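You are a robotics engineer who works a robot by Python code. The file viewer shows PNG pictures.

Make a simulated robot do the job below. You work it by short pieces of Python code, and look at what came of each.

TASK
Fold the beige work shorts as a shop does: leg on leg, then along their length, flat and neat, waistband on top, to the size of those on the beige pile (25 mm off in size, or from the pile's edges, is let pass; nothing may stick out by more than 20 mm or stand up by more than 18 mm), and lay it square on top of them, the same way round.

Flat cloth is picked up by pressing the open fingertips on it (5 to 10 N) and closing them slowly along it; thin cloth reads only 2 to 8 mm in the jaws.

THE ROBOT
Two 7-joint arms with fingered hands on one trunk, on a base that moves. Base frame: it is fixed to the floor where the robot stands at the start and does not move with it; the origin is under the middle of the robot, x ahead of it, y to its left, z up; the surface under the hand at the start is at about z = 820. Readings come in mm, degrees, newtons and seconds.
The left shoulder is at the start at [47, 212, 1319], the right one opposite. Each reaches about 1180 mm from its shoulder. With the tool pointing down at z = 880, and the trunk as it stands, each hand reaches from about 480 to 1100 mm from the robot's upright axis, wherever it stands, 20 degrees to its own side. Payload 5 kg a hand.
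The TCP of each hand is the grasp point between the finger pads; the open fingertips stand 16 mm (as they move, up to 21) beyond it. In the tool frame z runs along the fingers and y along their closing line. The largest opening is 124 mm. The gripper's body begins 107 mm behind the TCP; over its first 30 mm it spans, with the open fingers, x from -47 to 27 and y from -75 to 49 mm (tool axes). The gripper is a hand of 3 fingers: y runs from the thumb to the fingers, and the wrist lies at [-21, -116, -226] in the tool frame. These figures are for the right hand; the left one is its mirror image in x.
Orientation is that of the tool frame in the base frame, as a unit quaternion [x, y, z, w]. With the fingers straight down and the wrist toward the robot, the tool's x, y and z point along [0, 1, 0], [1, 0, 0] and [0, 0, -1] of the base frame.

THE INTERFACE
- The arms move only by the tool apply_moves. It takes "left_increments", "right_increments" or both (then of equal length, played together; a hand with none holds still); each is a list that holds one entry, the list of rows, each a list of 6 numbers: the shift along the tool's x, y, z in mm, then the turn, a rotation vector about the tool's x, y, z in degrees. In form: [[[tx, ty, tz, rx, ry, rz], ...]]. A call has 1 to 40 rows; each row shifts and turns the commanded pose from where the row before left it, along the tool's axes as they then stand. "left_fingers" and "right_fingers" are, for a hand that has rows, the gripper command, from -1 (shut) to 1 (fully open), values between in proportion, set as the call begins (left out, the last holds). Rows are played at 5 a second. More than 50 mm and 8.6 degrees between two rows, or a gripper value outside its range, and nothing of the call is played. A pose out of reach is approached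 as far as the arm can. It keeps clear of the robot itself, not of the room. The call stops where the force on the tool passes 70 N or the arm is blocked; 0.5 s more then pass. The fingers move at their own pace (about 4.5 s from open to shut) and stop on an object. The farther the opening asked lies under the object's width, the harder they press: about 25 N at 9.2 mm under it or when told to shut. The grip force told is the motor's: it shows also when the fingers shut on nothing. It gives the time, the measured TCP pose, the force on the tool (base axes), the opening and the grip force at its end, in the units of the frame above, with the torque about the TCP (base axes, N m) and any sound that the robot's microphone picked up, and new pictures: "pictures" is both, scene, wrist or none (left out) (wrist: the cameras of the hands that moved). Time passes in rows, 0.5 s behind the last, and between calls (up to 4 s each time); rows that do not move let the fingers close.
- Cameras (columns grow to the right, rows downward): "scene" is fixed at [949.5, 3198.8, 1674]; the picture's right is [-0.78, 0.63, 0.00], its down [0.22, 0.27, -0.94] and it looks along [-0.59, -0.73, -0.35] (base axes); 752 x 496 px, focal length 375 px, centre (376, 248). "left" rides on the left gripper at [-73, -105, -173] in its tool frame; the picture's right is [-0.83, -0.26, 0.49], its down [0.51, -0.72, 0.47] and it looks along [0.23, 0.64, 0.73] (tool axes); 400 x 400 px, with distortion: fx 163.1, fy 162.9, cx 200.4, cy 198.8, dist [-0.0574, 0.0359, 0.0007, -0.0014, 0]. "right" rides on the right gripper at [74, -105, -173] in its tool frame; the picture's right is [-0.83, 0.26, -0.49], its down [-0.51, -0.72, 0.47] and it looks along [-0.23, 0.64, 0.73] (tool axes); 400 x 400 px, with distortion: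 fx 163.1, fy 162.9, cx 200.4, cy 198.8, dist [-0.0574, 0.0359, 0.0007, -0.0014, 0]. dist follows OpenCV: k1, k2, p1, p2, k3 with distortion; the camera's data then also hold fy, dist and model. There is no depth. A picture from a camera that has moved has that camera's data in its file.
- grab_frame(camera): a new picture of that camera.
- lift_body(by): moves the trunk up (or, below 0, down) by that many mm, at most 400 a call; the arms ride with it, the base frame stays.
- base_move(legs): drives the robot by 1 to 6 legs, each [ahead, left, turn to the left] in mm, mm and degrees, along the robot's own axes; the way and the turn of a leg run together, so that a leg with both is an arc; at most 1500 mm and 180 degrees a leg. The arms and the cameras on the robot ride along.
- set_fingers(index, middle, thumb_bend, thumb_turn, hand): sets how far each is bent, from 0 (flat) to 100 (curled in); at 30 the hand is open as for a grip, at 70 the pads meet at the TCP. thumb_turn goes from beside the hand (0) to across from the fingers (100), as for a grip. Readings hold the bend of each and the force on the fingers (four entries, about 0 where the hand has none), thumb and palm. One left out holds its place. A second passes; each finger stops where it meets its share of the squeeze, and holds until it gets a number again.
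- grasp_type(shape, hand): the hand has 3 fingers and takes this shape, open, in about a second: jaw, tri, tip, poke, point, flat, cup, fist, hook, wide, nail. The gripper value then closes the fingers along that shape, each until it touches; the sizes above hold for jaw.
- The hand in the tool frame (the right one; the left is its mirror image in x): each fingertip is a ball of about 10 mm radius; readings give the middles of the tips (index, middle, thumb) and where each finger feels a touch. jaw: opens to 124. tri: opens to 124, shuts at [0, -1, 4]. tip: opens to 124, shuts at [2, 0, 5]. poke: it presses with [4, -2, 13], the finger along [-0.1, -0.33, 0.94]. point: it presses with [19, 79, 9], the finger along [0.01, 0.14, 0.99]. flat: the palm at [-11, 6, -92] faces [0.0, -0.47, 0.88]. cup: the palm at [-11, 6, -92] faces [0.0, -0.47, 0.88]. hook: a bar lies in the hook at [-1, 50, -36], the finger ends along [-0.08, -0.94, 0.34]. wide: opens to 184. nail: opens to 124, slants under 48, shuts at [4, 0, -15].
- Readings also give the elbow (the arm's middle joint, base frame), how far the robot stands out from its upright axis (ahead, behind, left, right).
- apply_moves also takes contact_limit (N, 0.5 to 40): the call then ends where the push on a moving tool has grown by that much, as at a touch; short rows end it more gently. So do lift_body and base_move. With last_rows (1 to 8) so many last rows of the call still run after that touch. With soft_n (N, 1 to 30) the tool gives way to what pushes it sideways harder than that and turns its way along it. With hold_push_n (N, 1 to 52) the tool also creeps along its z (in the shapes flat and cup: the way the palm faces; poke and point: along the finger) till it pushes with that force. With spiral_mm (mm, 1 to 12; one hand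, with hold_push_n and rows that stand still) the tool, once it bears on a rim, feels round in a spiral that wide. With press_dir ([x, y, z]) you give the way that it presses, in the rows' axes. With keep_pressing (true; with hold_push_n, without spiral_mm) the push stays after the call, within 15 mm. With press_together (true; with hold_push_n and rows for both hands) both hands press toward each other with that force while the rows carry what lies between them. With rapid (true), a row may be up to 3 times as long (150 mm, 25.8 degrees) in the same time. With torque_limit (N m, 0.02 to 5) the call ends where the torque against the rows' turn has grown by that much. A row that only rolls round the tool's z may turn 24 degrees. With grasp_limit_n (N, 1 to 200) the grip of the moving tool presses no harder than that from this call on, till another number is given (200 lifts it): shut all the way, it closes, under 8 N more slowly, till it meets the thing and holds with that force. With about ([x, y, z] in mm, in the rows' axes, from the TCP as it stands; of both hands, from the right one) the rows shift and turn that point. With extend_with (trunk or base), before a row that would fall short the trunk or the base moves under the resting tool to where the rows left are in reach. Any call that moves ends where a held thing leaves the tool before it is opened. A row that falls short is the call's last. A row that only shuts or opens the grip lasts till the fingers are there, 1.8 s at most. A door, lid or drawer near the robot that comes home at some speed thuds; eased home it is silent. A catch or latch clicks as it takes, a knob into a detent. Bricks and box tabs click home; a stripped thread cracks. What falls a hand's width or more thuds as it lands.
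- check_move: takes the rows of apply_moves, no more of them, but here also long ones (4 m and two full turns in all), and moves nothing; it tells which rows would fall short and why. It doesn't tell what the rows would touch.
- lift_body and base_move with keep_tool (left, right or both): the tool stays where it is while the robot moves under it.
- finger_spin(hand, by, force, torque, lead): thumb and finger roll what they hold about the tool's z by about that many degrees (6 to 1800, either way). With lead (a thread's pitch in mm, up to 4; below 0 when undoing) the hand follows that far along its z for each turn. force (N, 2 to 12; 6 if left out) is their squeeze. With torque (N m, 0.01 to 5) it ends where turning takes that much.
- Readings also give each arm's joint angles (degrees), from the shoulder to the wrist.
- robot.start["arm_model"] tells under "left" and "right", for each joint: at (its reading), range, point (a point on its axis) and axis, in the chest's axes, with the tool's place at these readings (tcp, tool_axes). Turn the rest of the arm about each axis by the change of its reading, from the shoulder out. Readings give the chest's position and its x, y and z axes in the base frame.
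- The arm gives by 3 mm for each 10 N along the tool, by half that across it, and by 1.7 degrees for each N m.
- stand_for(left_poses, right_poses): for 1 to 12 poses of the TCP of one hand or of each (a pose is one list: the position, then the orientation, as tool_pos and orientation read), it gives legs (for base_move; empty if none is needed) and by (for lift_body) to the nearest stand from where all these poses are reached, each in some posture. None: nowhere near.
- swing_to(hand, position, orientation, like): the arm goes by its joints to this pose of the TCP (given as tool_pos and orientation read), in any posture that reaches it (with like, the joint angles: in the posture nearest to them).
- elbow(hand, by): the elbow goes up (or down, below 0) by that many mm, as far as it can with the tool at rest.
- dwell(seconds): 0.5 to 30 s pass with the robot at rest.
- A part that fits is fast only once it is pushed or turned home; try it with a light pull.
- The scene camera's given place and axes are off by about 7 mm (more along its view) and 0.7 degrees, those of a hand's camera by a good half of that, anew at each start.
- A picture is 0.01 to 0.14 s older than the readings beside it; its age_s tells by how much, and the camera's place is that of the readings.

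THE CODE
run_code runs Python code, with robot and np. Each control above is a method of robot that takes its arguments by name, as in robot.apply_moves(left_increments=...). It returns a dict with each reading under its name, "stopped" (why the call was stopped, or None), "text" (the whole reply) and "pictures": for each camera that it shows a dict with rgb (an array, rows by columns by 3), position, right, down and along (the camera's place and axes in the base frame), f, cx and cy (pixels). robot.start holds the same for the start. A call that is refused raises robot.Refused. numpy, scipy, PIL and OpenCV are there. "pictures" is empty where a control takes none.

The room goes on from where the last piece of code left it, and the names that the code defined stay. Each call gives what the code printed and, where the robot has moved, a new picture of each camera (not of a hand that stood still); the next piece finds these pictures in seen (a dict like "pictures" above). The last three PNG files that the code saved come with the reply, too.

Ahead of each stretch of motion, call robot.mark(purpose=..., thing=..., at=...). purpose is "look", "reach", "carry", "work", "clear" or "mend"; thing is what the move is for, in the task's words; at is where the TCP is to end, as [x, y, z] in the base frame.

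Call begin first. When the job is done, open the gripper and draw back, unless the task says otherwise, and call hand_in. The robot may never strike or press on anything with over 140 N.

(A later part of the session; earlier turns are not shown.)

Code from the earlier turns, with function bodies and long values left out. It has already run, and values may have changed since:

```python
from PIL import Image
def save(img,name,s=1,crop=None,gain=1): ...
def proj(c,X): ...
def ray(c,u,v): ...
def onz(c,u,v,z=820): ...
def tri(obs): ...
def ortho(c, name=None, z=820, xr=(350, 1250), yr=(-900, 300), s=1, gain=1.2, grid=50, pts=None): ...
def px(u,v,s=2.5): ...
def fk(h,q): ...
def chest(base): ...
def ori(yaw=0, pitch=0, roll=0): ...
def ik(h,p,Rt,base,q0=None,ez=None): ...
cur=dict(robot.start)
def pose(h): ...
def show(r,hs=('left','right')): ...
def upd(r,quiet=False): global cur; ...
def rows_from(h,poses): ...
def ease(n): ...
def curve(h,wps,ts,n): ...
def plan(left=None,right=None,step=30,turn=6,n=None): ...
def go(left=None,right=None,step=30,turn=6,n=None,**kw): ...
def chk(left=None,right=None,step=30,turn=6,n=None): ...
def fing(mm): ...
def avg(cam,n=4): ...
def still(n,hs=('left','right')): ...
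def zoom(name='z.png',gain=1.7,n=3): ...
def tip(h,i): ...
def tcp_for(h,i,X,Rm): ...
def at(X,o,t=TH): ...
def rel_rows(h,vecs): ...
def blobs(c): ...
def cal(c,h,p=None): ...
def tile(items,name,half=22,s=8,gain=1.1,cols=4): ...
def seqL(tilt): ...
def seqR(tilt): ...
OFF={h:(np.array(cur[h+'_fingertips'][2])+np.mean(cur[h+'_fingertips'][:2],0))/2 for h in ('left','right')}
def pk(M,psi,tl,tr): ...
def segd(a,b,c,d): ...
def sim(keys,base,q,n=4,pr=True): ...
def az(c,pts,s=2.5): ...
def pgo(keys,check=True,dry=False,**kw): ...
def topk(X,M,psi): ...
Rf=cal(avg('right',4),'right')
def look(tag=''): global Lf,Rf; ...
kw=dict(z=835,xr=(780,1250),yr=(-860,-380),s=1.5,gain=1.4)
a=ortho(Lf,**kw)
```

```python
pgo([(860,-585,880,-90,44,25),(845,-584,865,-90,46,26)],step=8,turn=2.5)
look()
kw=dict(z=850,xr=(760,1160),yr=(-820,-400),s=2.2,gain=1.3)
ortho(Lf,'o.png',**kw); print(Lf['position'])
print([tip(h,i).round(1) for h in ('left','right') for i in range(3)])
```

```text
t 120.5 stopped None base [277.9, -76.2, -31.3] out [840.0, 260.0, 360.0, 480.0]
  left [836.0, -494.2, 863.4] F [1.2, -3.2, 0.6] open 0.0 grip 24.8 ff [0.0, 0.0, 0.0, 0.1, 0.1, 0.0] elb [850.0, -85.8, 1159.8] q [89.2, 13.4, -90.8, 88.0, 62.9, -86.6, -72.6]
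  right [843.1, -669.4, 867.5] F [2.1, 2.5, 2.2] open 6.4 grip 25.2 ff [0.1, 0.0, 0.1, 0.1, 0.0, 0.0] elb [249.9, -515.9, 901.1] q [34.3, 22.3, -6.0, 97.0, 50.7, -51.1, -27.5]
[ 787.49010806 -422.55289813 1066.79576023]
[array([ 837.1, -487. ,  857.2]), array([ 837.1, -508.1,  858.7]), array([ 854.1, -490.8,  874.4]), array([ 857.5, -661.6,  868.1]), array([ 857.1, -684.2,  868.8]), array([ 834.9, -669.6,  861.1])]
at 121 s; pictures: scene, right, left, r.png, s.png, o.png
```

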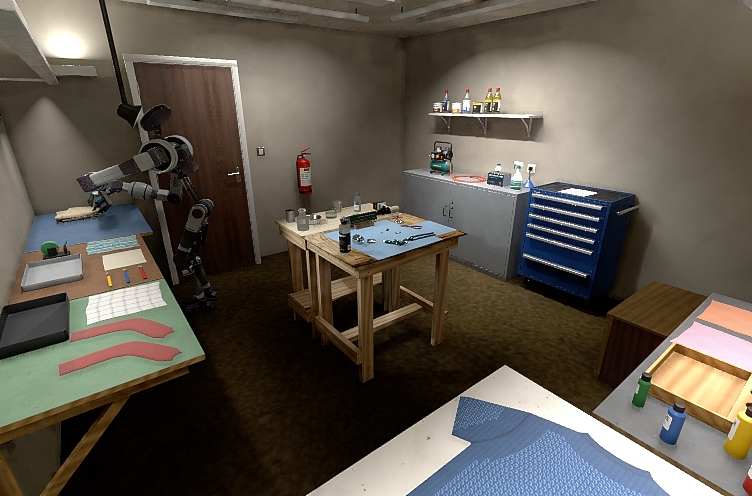

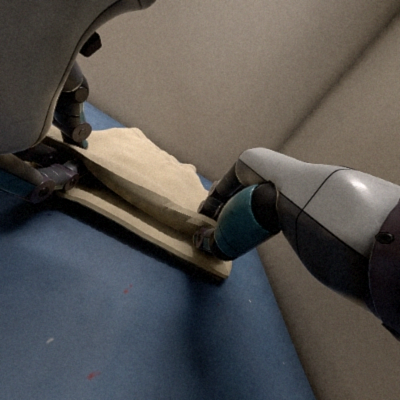

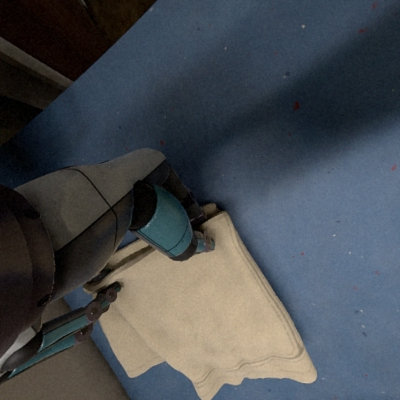

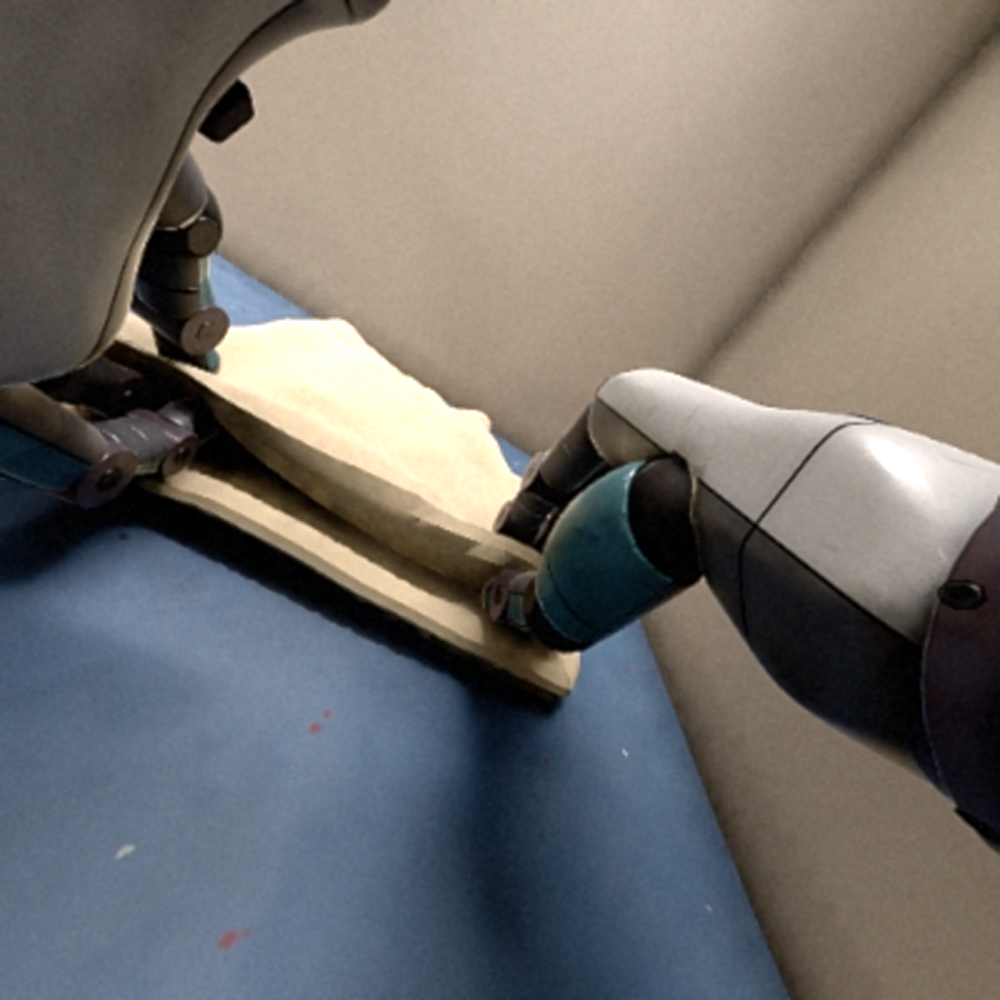

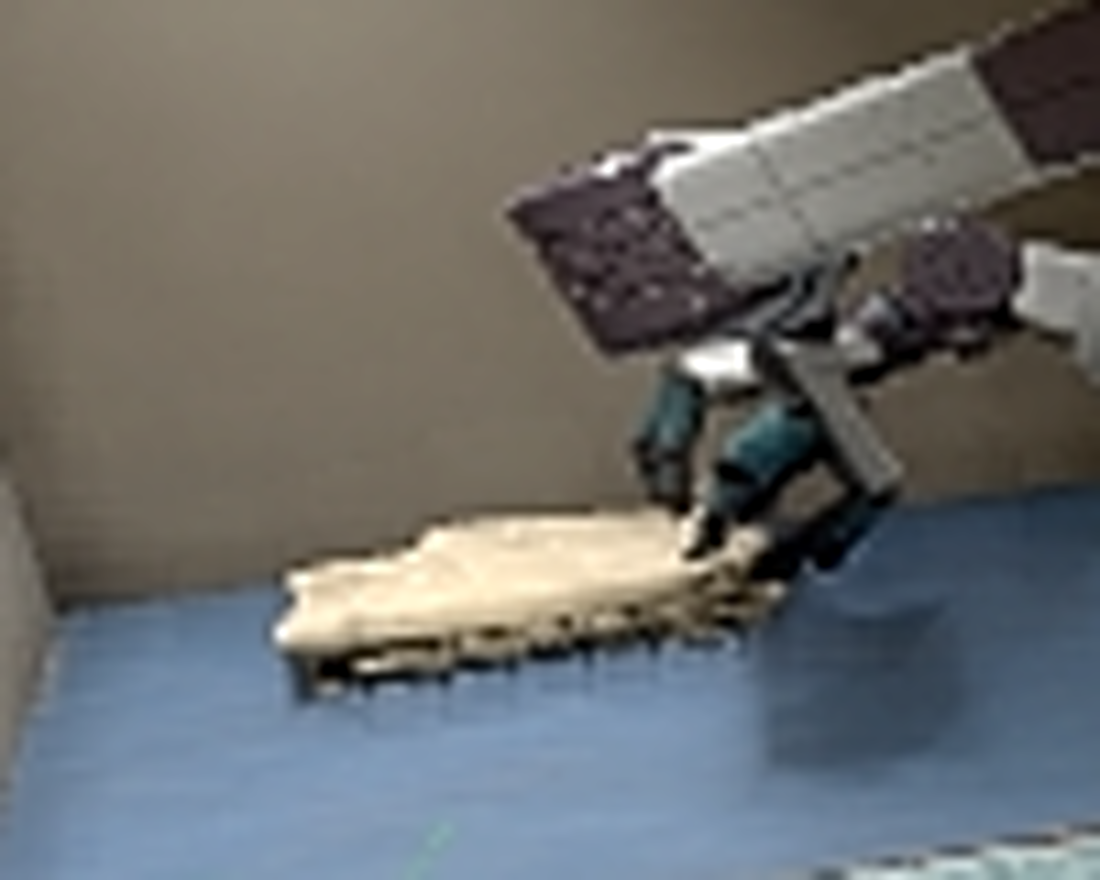

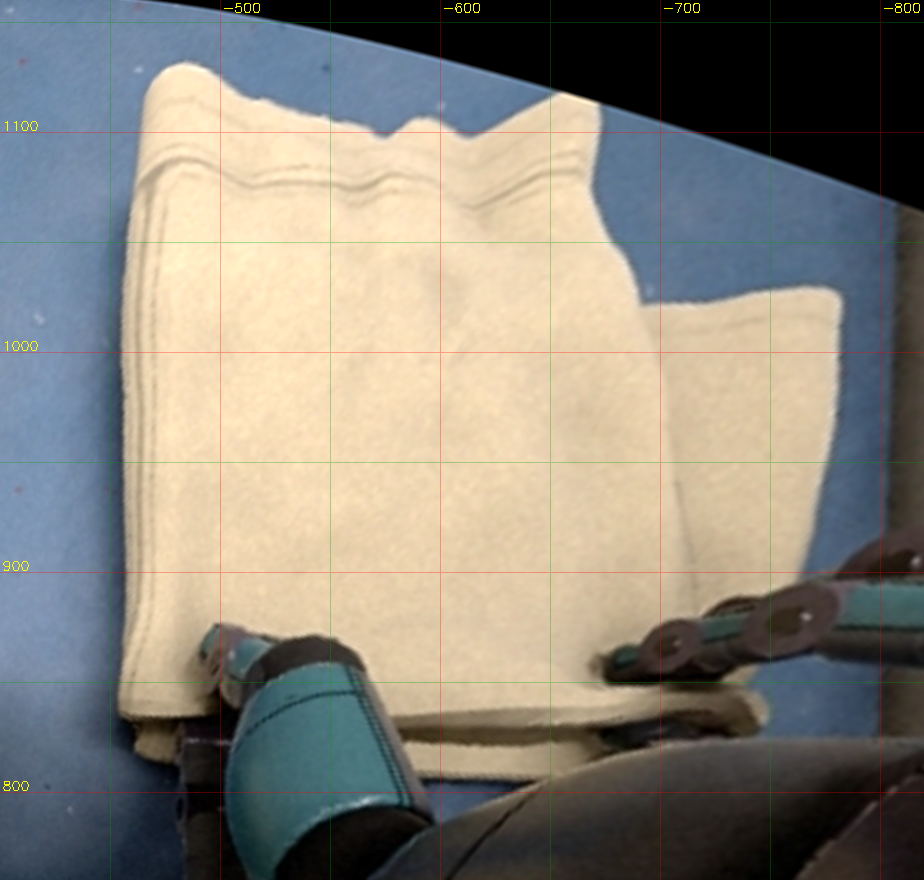

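```python
pl,pr=pose('left')[0],pose('right')[0]
robot.mark(purpose='clear',thing='folded shorts on the pile',at=[830,-670,985])
go([(pl+[-2,0,7],None)],[(pr+[-2,0,5],None)],n=6,left_fingers=fing(30),right_fingers=fing(30))
print([tip(h,i).round(1) for h in ('left','right') for i in range(3)])
pl,pr=pose('left')[0],pose('right')[0]
Lw=[(pl+[-22,0,4],ori(-180,-44)),(pl+[-36,0,30],ori(-180,-42)),((850,-470,990),ori(-176,-40))]
Rw=[(pr+[-20,0,4],ori(0,21)),(pr+[-32,0,30],ori(0,15)),((850,-690,990),ori(0,2))]
chk(Lw,Rw,step=11,turn=3)
go(Lw,Rw,step=11,turn=3)
look()
kw=dict(z=856,xr=(770,1150),yr=(-810,-410),s=1.9,gain=1.25)
Image.fromarray(np.hstack([ortho(Lf,**kw),ortho(Rf,**kw)])).save('o.png'); print(Lf['position'],Rf['position'])
```

```text
t 123.4 stopped None base [277.9, -76.2, -31.3] out [840.0, 260.0, 360.0, 480.0]
  left [834.3, -492.4, 869.8] F [0.0, 0.1, 0.6] open 30.1 grip 0.0 ff [0.0, 0.1, 0.1, 0.1, 0.0, 0.0] elb [851.8, -85.0, 1162.9] q [89.5, 13.6, -90.6, 88.9, 63.2, -87.2, -72.1]
  right [840.0, -669.4, 870.9] F [0.1, -0.4, -0.3] open 31.0 grip 0.1 ff [0.1, 0.0, 0.1, 0.1, 0.0, 0.0] elb [247.8, -517.0, 900.9] q [34.1, 22.6, -5.9, 97.6, 50.7, -51.5, -27.1]
[array([ 820.5, -482.8,  847.7]), array([ 820.7, -507.9,  849.2]), array([ 855.3, -492.6,  885.4]), array([ 864.6, -660.7,  878. ]), array([ 865.1, -684.6,  877.5]), array([ 817.9, -670.4,  855.3])]
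every row is in reach
left fingertips at the last pose, as now bent (base frame): [[833.0, -462.0, 970.0], [835.0, -486.0, 970.0], [872.0, -468.0, 1004.0]]
right fingertips at the last pose, as now bent (base frame): [[875.0, -682.0, 986.0], [875.0, -705.0, 986.0], [824.0, -690.0, 985.0]]
t 126.4 stopped stopped in row 6 (right hand): the arm was blocked (forearm on something outside); the commanded pose is now the measured one base [277.8, -76.2, -31.3] out [830.0, 260.0, 360.0, 470.0]
  left [802.5, -491.8, 885.4] F [0.0, 0.3, 0.2] open 29.8 grip 0.1 ff [0.0, 0.1, 0.0, 0.0, 0.1, 0.0] elb [850.1, -88.1, 1162.9] q [89.4, 13.1, -89.0, 91.6, 65.3, -89.5, -70.1]
  right [812.8, -668.7, 884.3] F [-0.1, -0.1, -0.1] open 31.0 grip 0.1 ff [0.0, 0.0, 0.0, 0.0, 0.0, 0.0] elb [255.0, -519.1, 903.8] q [35.2, 22.2, -3.9, 101.2, 45.7, -63.7, -22.9]
[ 762.9179427  -421.28782261 1091.11801904] [ 652.29607444 -596.77512856 1013.84691971]
at 126 s; pictures: scene, right, left, r.png, s.png, o.png
```

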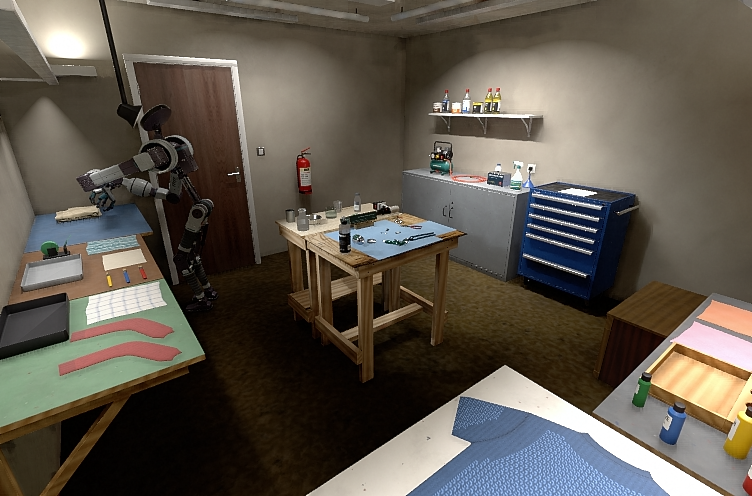

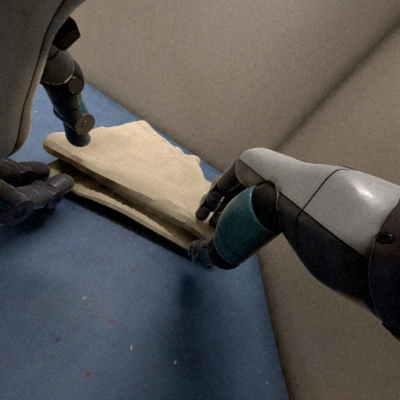

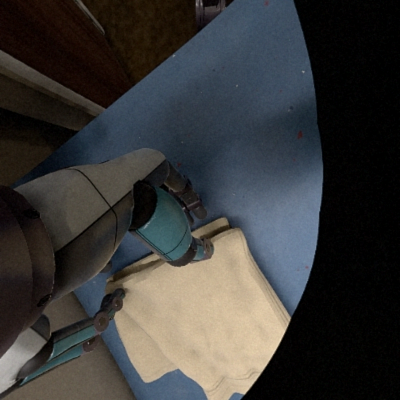

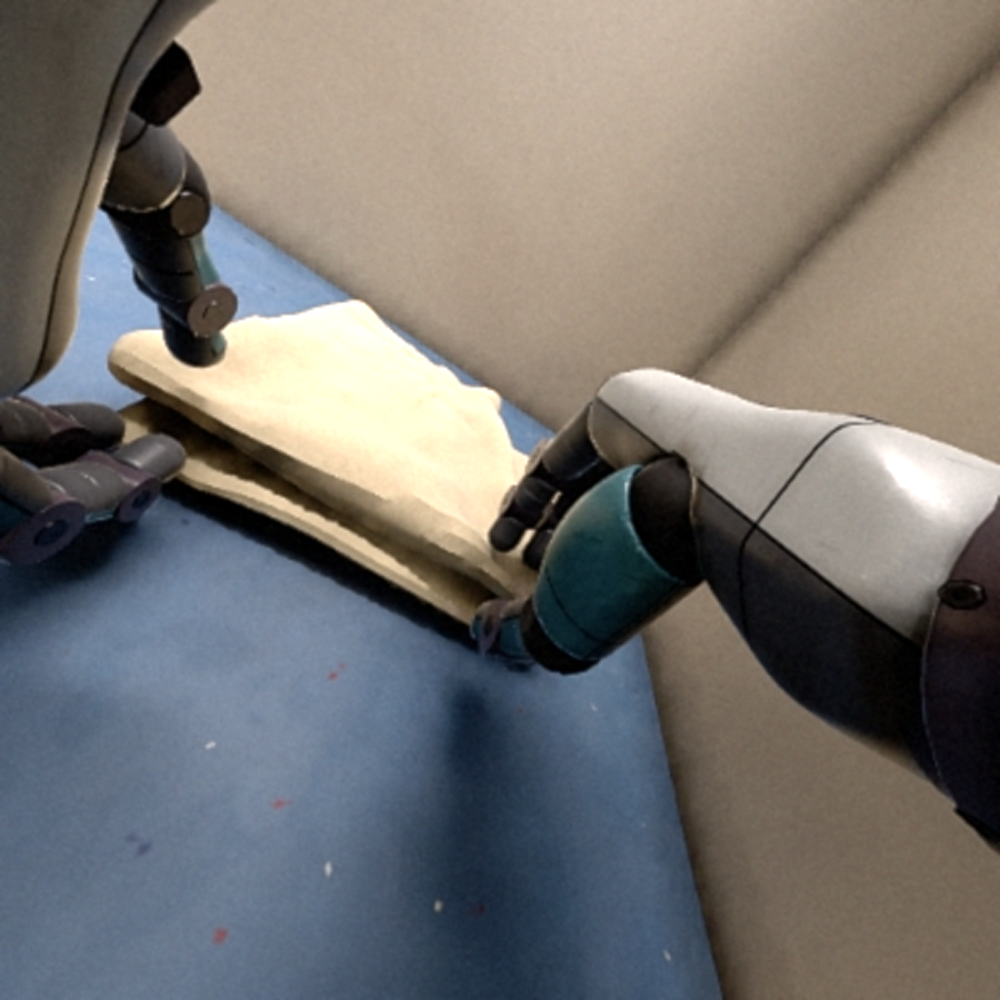

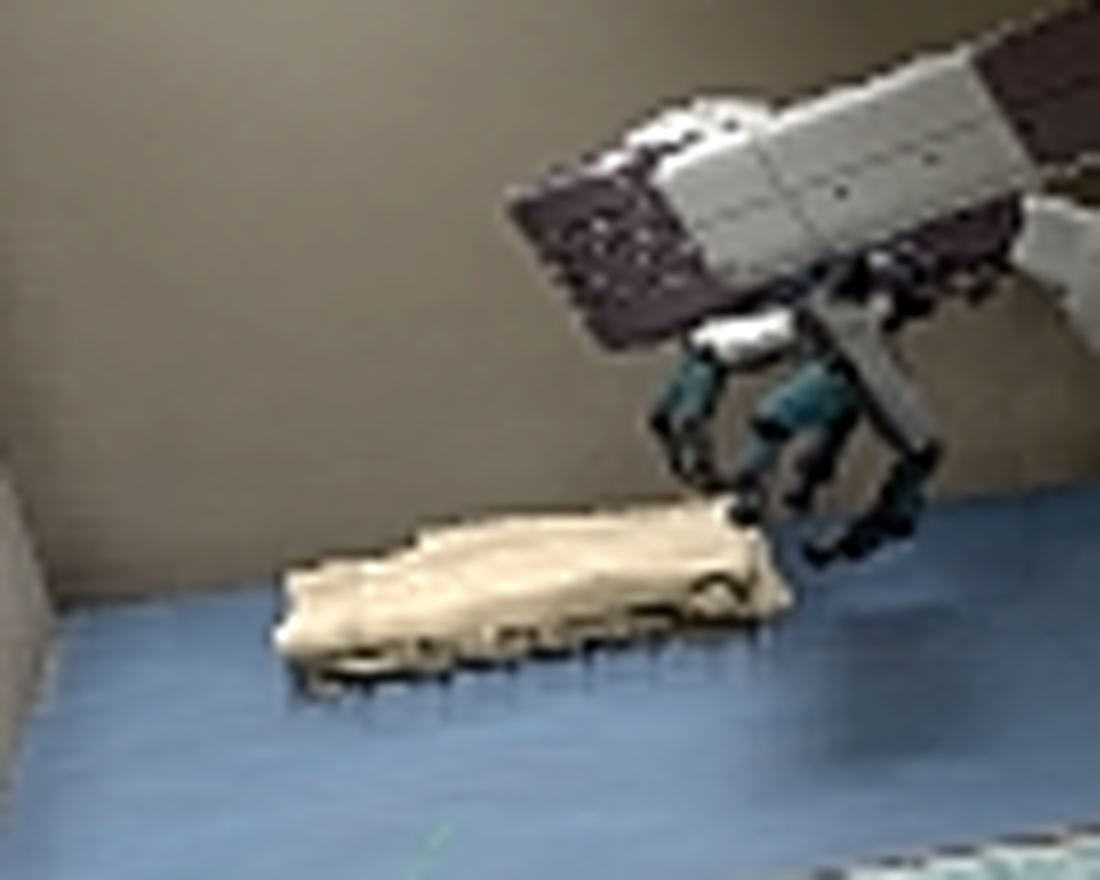

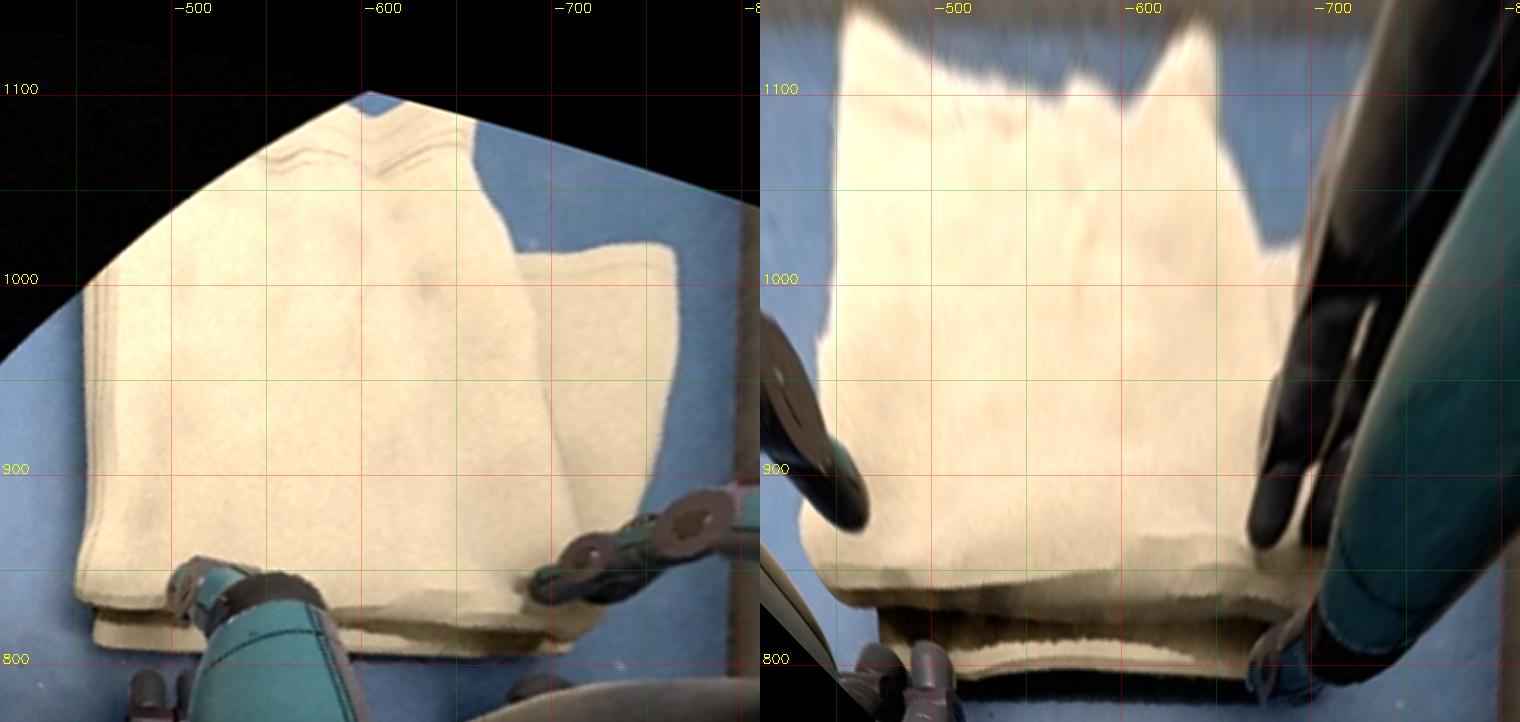

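```python
print(cur['text'][:300]); print([k for k in cur if 'sound' in k], [cur[k] for k in cur if 'sound' in k])
robot.mark(purpose='mend',thing='right forearm: bring it clear of the door frame',at=[860,-640,985])
upd(robot.elbow(hand='right',by=-22))
pl,pr=pose('left')[0],pose('right')[0]
robot.mark(purpose='clear',thing='folded shorts on the pile',at=[870,-660,985])
Lw=[(pl+[2,6,35],ori(-175,-40)),((850,-420,975),ori(-130,-18)),((905,-330,985),ori(-72,0))]
Rw=[(pr+[6,6,35],ori(-3,13)),((850,-660,965),ori(-10,6)),((870,-660,985),ori(-14,2))]
chk(Lw,Rw,step=20,turn=5.5)
q={h:cur[h+'_joint angles'] for h in OFF}
for p,o in Rw:
    res=ik('right',p,o,(278,-76,-31.3),q['right']); q['right']=res[0]; print(res)
```

```text
time: 126.4
left_tool_pos: [802.5, -491.8, 885.4]
left_orientation: [-0.657, 0.659, -0.259, 0.261]
left_force: [0.0, 0.3, 0.2]
left_moment: [-0.06, -0.01, -0.01]
left_opening: 29.8
left_grip_force: 0.1
left_shape: jaw
left_bend: [60.0, 60.0, 60.0, 100.0]
left_finger forces: [0.0, 0.1, 0.0, 0.0, 0.1,
[] []
t 127.5 stopped None base [277.9, -76.3, -31.3] out [830.0, 260.0, 360.0, 440.0]
  left [802.4, -492.1, 886.3] F [0.1, 0.0, 0.3] open 29.8 grip 0.0 ff [0.0, 0.0, 0.0, 0.0, 0.0, 0.0] elb [850.1, -88.1, 1162.9] q [89.3, 13.1, -89.0, 91.6, 65.3, -89.4, -70.1]
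  right [812.9, -668.8, 884.8] F [-0.1, -0.5, -0.4] open 31.0 grip 0.0 ff [0.1, 0.1, 0.1, 0.0, 0.1, 0.1] elb [292.9, -468.1, 883.9] q [35.1, 13.6, 3.8, 101.1, 41.6, -69.9, -30.1]
every row is in reach
left fingertips at the last pose, as now bent (base frame): [[905.0, -356.0, 979.0], [927.0, -349.0, 979.0], [898.0, -305.0, 979.0]]
right fingertips at the last pose, as now bent (base frame): [[896.0, -658.0, 980.0], [890.0, -681.0, 980.0], [844.0, -654.0, 980.0]]
(array([ 40.,  13.,   1., 103.,  35., -78., -22.]), np.float64(0.0), array([ 322., -479.,  897.]), array([ 654., -675., 1113.]))
(array([ 48.,  11.,  -3., 101.,  25., -87., -12.]), np.float64(0.0), array([ 383., -494.,  926.]), array([ 710., -657., 1177.]))
(array([ 53.,  10.,  -5.,  97.,  20., -92.,  -7.]), np.float64(0.0), array([ 418., -501.,  947.]), array([ 745., -651., 1206.]))
at 127 s; pictures: scene
```

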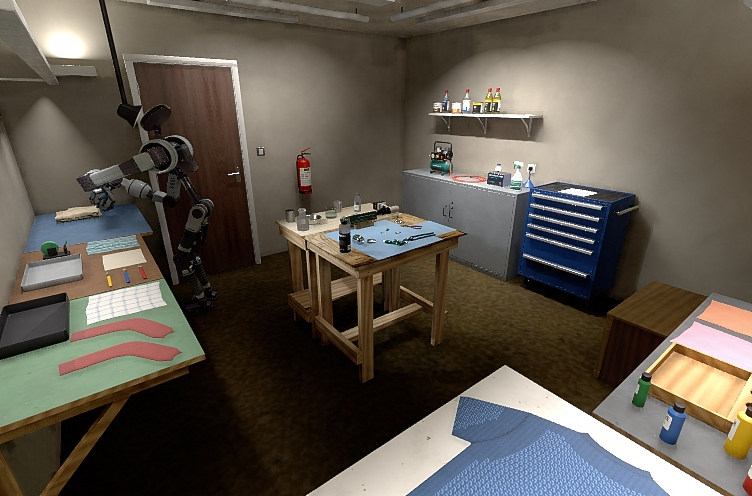

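```python
Lw=[(pl+[2,6,35],ori(-175,-40)),((905,-430,975),ori(-122,-16)),((1060,-400,975),ori(-48,4))]
chk(Lw,Rw,step=20,turn=5.8)
robot.mark(purpose='reach',thing='raised waistband of the folded shorts',at=[1060,-400,975])
go(Lw,Rw,step=20,turn=5.8)
Lf,Rf=cal(avg('left',6),'left'),cal(avg('right',6),'right'); Sf=avg('scene',8)
kw=dict(z=856,xr=(770,1150),yr=(-810,-410),s=1.9,gain=1.15)
Image.fromarray(np.hstack([ortho(Lf,**kw),ortho(Rf,**kw)])).save('o.png'); print(Lf['position'],Rf['position'])
save(Lf['rgb'],'l.png',2.5,gain=1.2);save(Rf['rgb'],'r.png',2.5,gain=1.2)
```

```text
every row is in reach
left fingertips at the last pose, as now bent (base frame): [[1070.0, -426.0, 970.0], [1088.0, -409.0, 970.0], [1043.0, -382.0, 968.0]]
right fingertips at the last pose, as now bent (base frame): [[896.0, -658.0, 981.0], [890.0, -681.0, 981.0], [844.0, -654.0, 980.0]]
t 132.9 stopped None base [277.9, -76.3, -31.3] out [910.0, 260.0, 570.0, 390.0]
  left [1060.1, -400.9, 973.3] F [0.0, 0.1, 0.5] open 29.8 grip 0.1 ff [0.0, 0.0, 0.0, 0.0, 0.0, 0.1] elb [859.2, 128.9, 1113.9] q [74.8, 37.1, -56.5, 93.6, 43.8, -65.7, 31.1]
  right [869.8, -659.6, 985.2] F [0.0, -0.7, -0.3] open 31.0 grip 0.0 ff [0.0, 0.1, 0.1, 0.0, 0.1, 0.0] elb [405.1, -521.9, 951.9] q [52.5, 13.0, -7.7, 98.0, 23.0, -90.5, -3.6]
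[ 925.5447893  -355.28160959 1142.92294831] [ 773.17312975 -561.04623461 1154.43799277]
at 133 s; pictures: scene, right, left, o.png, l.png, r.png
```

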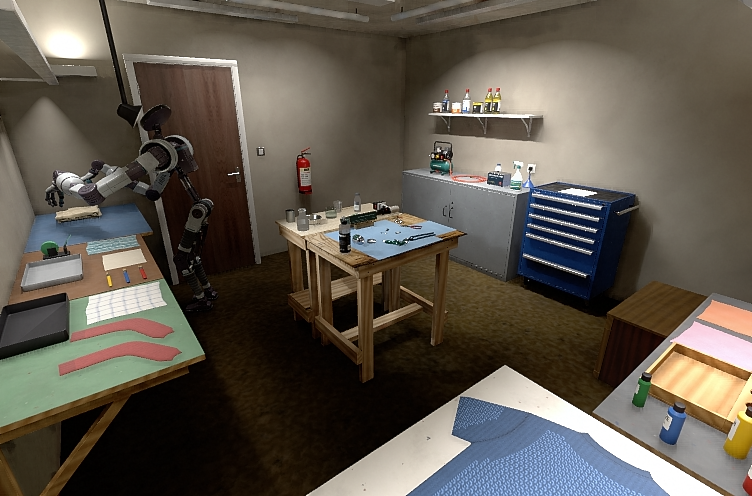

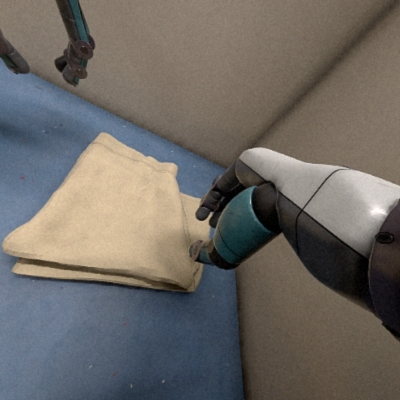

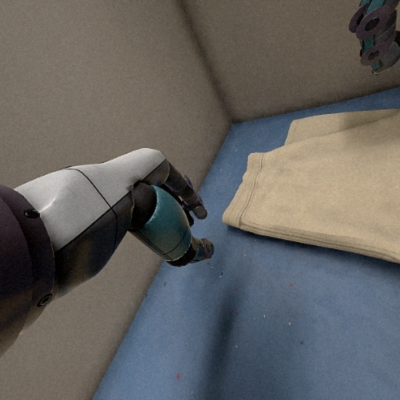

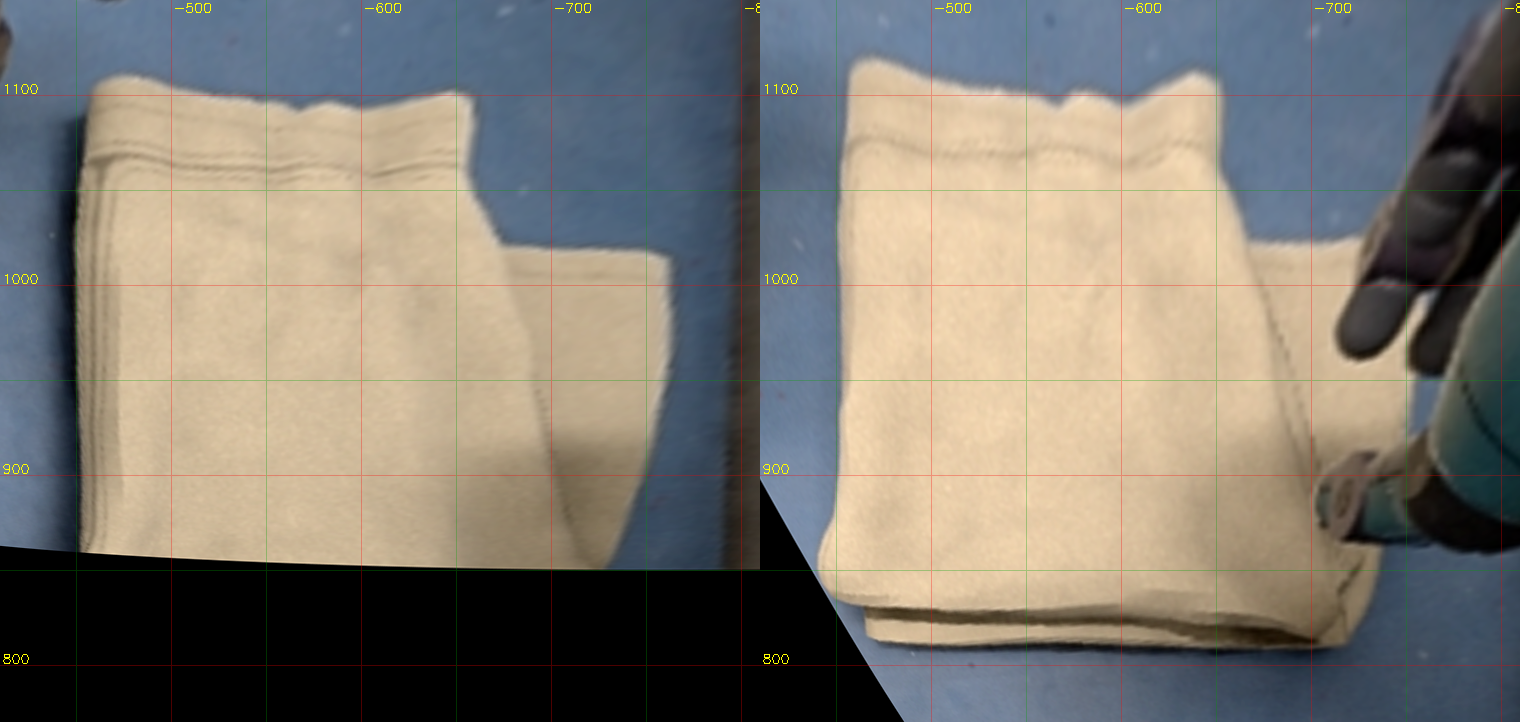

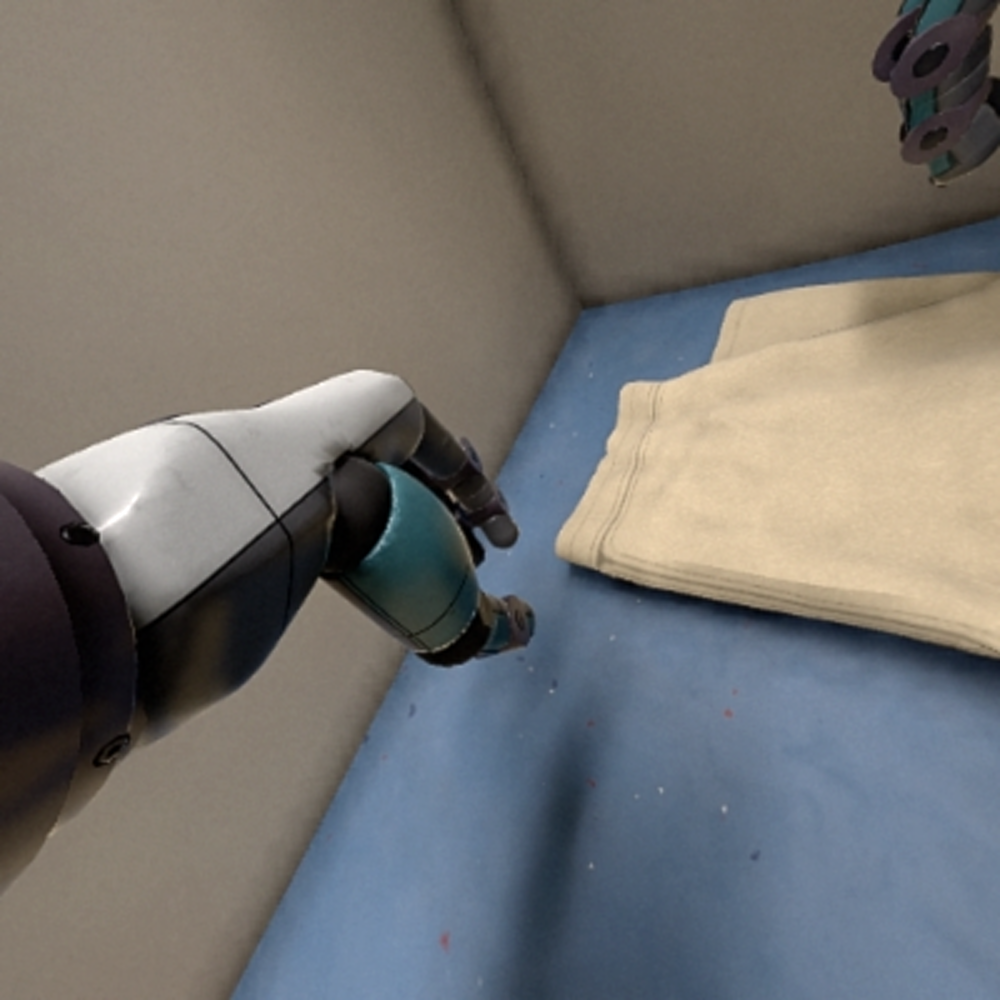

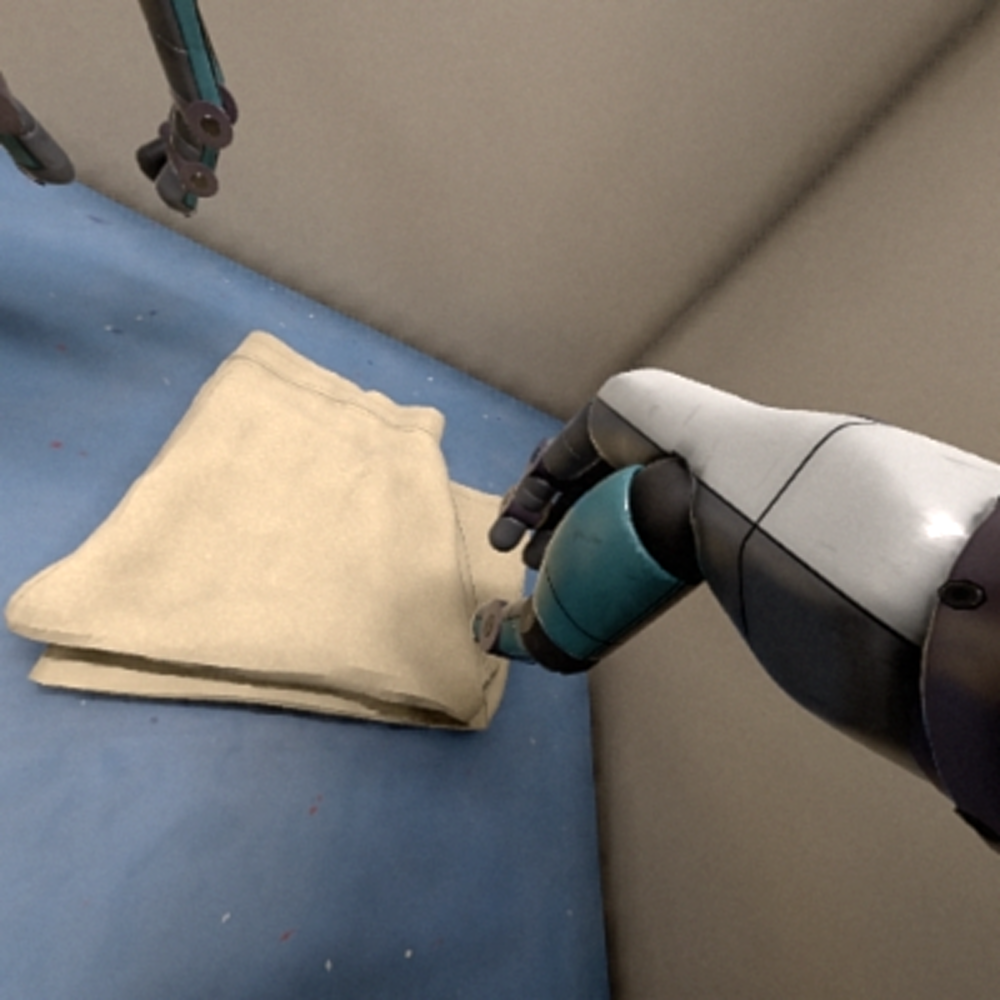

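```python
L_before,R_before=Lf,Rf
robot.mark(purpose='reach',thing='raised waistband of the folded shorts',at=[1070,-450,830])
r=upd(robot.grasp_type(shape='flat',hand='left'))
print(r['left_fingertips'],r['left_bend'])
nrm=np.array([0,-.47,.88]); alg=np.array([0,.88,.47]); PALM=np.array([11,6,-92.])
for t in r['left_fingertips']: print('along',((np.array(t)-PALM)@alg).round(1),'normal',((np.array(t)-PALM)@nrm).round(1),'x',t[0])
g=avg('left',2); save(g['rgb'],'l.png',2,gain=1.2)
g=avg('right',2); save(g['rgb'],'r.png',2,gain=1.2)
save(avg('scene',4)['rgb'],'s.png',11,(30,160,130,240),gain=1.2)
```

```text
t 133.8 stopped None base [277.9, -76.2, -31.3] out [970.0, 260.0, 570.0, 390.0]
  left [1060.0, -400.9, 973.4] F [0.1, 0.3, 0.4] open 0.0 grip 0.0 ff [0.0, 0.0, 0.0, 0.1, 0.0, 0.0] elb [859.2, 128.9, 1113.9] q [74.8, 37.1, -56.5, 93.7, 43.8, -65.7, 31.0]
  right [869.6, -659.6, 985.0] F [-0.1, -0.8, -0.2] open 31.0 grip 0.1 ff [0.0, 0.0, 0.0, 0.0, 0.0, 0.0] elb [405.1, -521.9, 951.9] q [52.5, 13.0, -7.8, 98.0, 22.9, -90.5, -3.6]
[[-16.2, 115.3, -24.2], [14.7, 124.3, -15.7], [-54.9, 66.8, -57.4]] [2.0, 4.0, 34.0, 20.0]
along 128.0 normal 8.3 x -16.2
along 140.0 normal 11.5 x 14.7
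along 69.8 normal 1.9 x -54.9
at 134 s; pictures: scene, left, l.png, r.png, s.png
```

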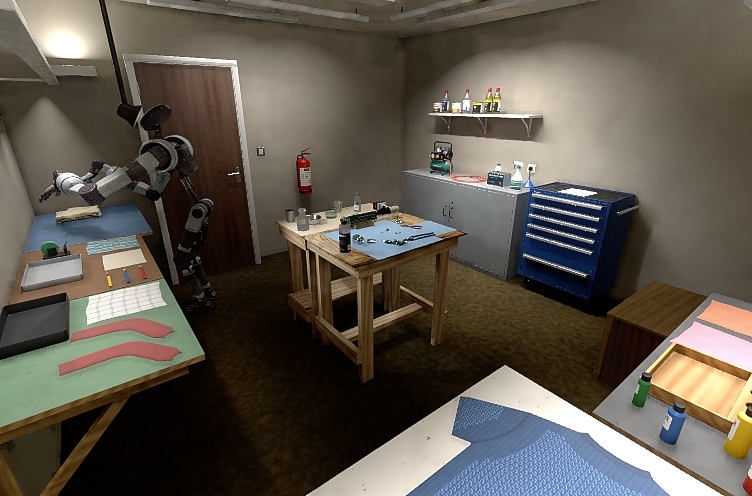

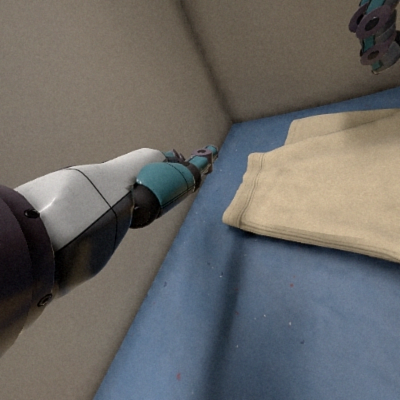

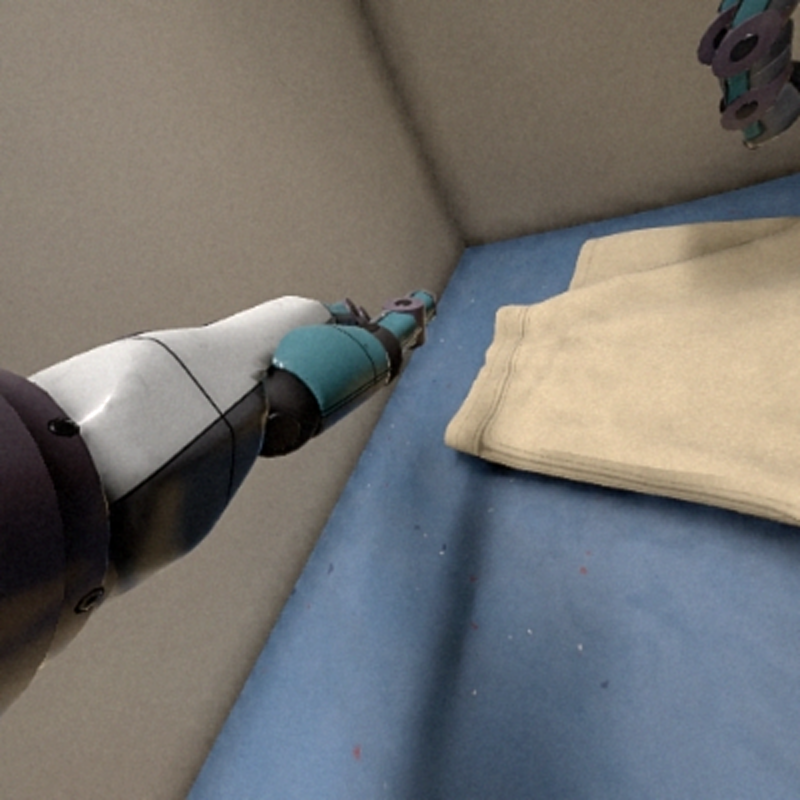

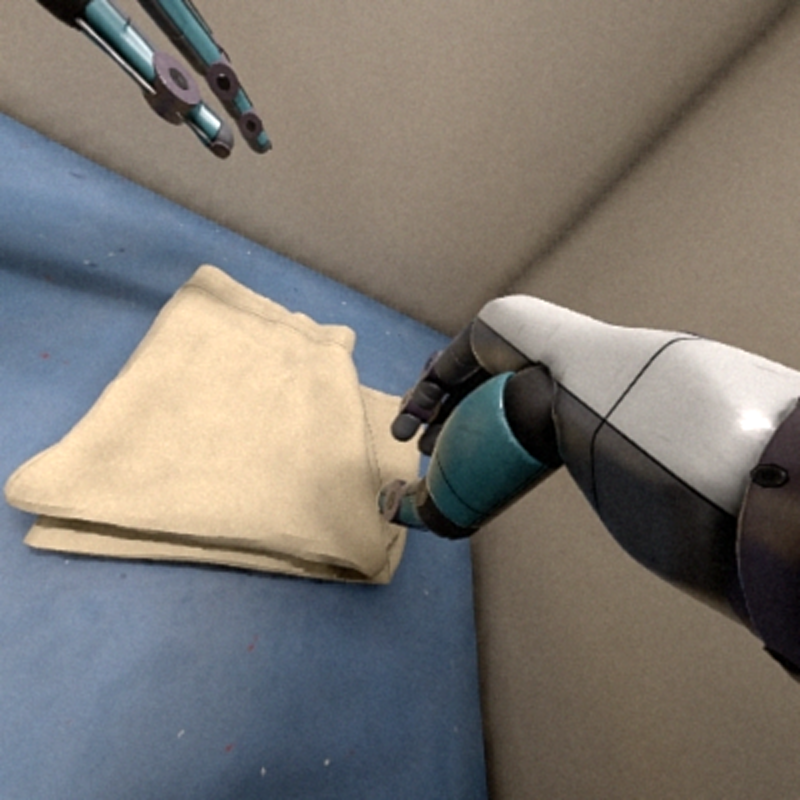

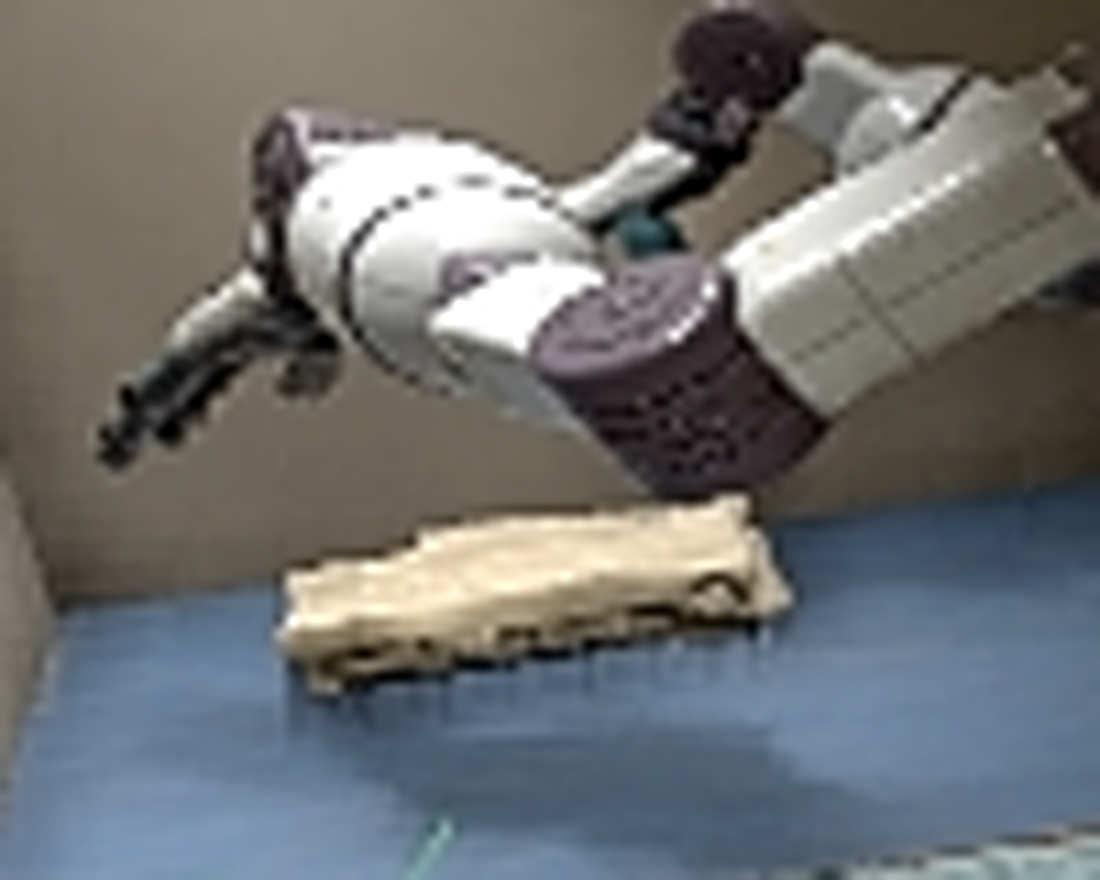

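```python
MT=np.array([14.7,124.3,-15.7]); oF=ori(-90,30); DF=list(oF.T@np.array([0,0,-1.]))
def fl(X,o=oF): return (at(X,o,MT),o)
q=cur['left_joint angles']
for X in [(1081,-515,858),(1075,-660,858),(850,-530,858),(848,-725,858)]:
    res=ik('left',*fl(X),(278,-76,-31.3),q); q=res[0]; print(X,res)
Lw=[fl((1095,-512,935),ori(-78,24)),fl((1081,-512,888))]
chk(Lw,step=16,turn=4.5)
robot.mark(purpose='work',thing='pat the waistband flat',at=list(fl((1081,-512,858))[0]))
go(Lw,step=16,turn=4.5)
def press(h,N,dn,n=8,down=0):
    v=[(0,0,-down/3)]*3*(down>0)+[(0,0,0)]*n
    return upd(robot.apply_moves(**{h+'_increments':rel_rows(h,v)},hold_push_n=N,press_dir=dn))
r=press('left',10,DF,n=10,down=15)
print([tip('left',i).round(1) for i in range(3)],r['left_moment'])
g=avg('right',3); save(g['rgb'],'r.png',4,(0,60,240,320),gain=1.2)
```

```text
(1081, -515, 858) (array([ 51.,  20., -22.,  63.,  90., -53., -72.]), np.float64(0.0), array([741.,  71., 955.]), array([1088., -202.,  920.]))
(1075, -660, 858) (array([ 62.,   8., -26.,  45.,  87., -48., -76.]), np.float64(0.0), array([754., -59., 996.]), array([1082., -347.,  920.]))
(850, -530, 858) (array([ 29.,  18., -23.,  98.,  66., -47., -49.]), np.float64(0.0), array([598., 140., 874.]), array([ 857., -217.,  920.]))
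(848, -725, 858) (array([ 43.,   2., -29.,  77.,  57., -43., -48.]), np.float64(0.0), array([621., -36., 896.]), array([ 855., -412.,  920.]))
every row is in reach
left fingertips at the last pose, as now bent (base frame): [[1051.0, -499.0, 891.0], [1082.0, -511.0, 888.0], [1011.0, -441.0, 895.0]]
t 136.6 stopped None base [277.9, -76.2, -31.3] out [930.0, 260.0, 540.0, 390.0]
  left [1066.3, -412.0, 812.3] F [0.1, 0.3, 0.2] open 0.0 grip 0.0 ff [0.0, 0.0, 0.0, 0.0, 0.0, 0.0] elb [801.0, 132.1, 1021.9] q [59.9, 32.9, -47.8, 67.7, 111.4, -39.2, -70.9]
  right [869.8, -659.6, 985.0] F [0.2, -0.4, -0.2] open 31.0 grip 0.0 ff [0.0, 0.0, 0.0, 0.0, 0.0, 0.0] elb [406.2, -522.1, 951.0] q [52.7, 13.0, -7.7, 98.1, 22.9, -90.6, -3.6]
t 139.7 stopped None base [277.9, -76.2, -31.3] out [930.0, 260.0, 520.0, 390.0]
  left [1065.8, -411.0, 761.8] F [-0.5, 0.8, 4.5] open 0.0 grip 0.0 ff [0.0, 0.0, 0.1, 0.0, 0.0, 0.1] elb [784.0, 111.1, 998.1] q [57.2, 29.0, -44.3, 61.1, 113.1, -41.0, -79.1]
  right [869.3, -659.2, 985.4] F [0.0, -0.4, 0.0] open 31.0 grip 0.0 ff [0.1, 0.0, 0.0, 0.1, 0.1, 0.0] elb [406.2, -522.1, 951.0] q [52.6, 13.0, -7.7, 98.1, 22.9, -90.6, -3.6]
[array([1050.6, -498.4,  850.1]), array([1081.1, -512.5,  849.6]), array([1015.2, -442.4,  847.4])] [-0.33, 0.0, 0.0]
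at 140 s; pictures: scene, left, r.png
```

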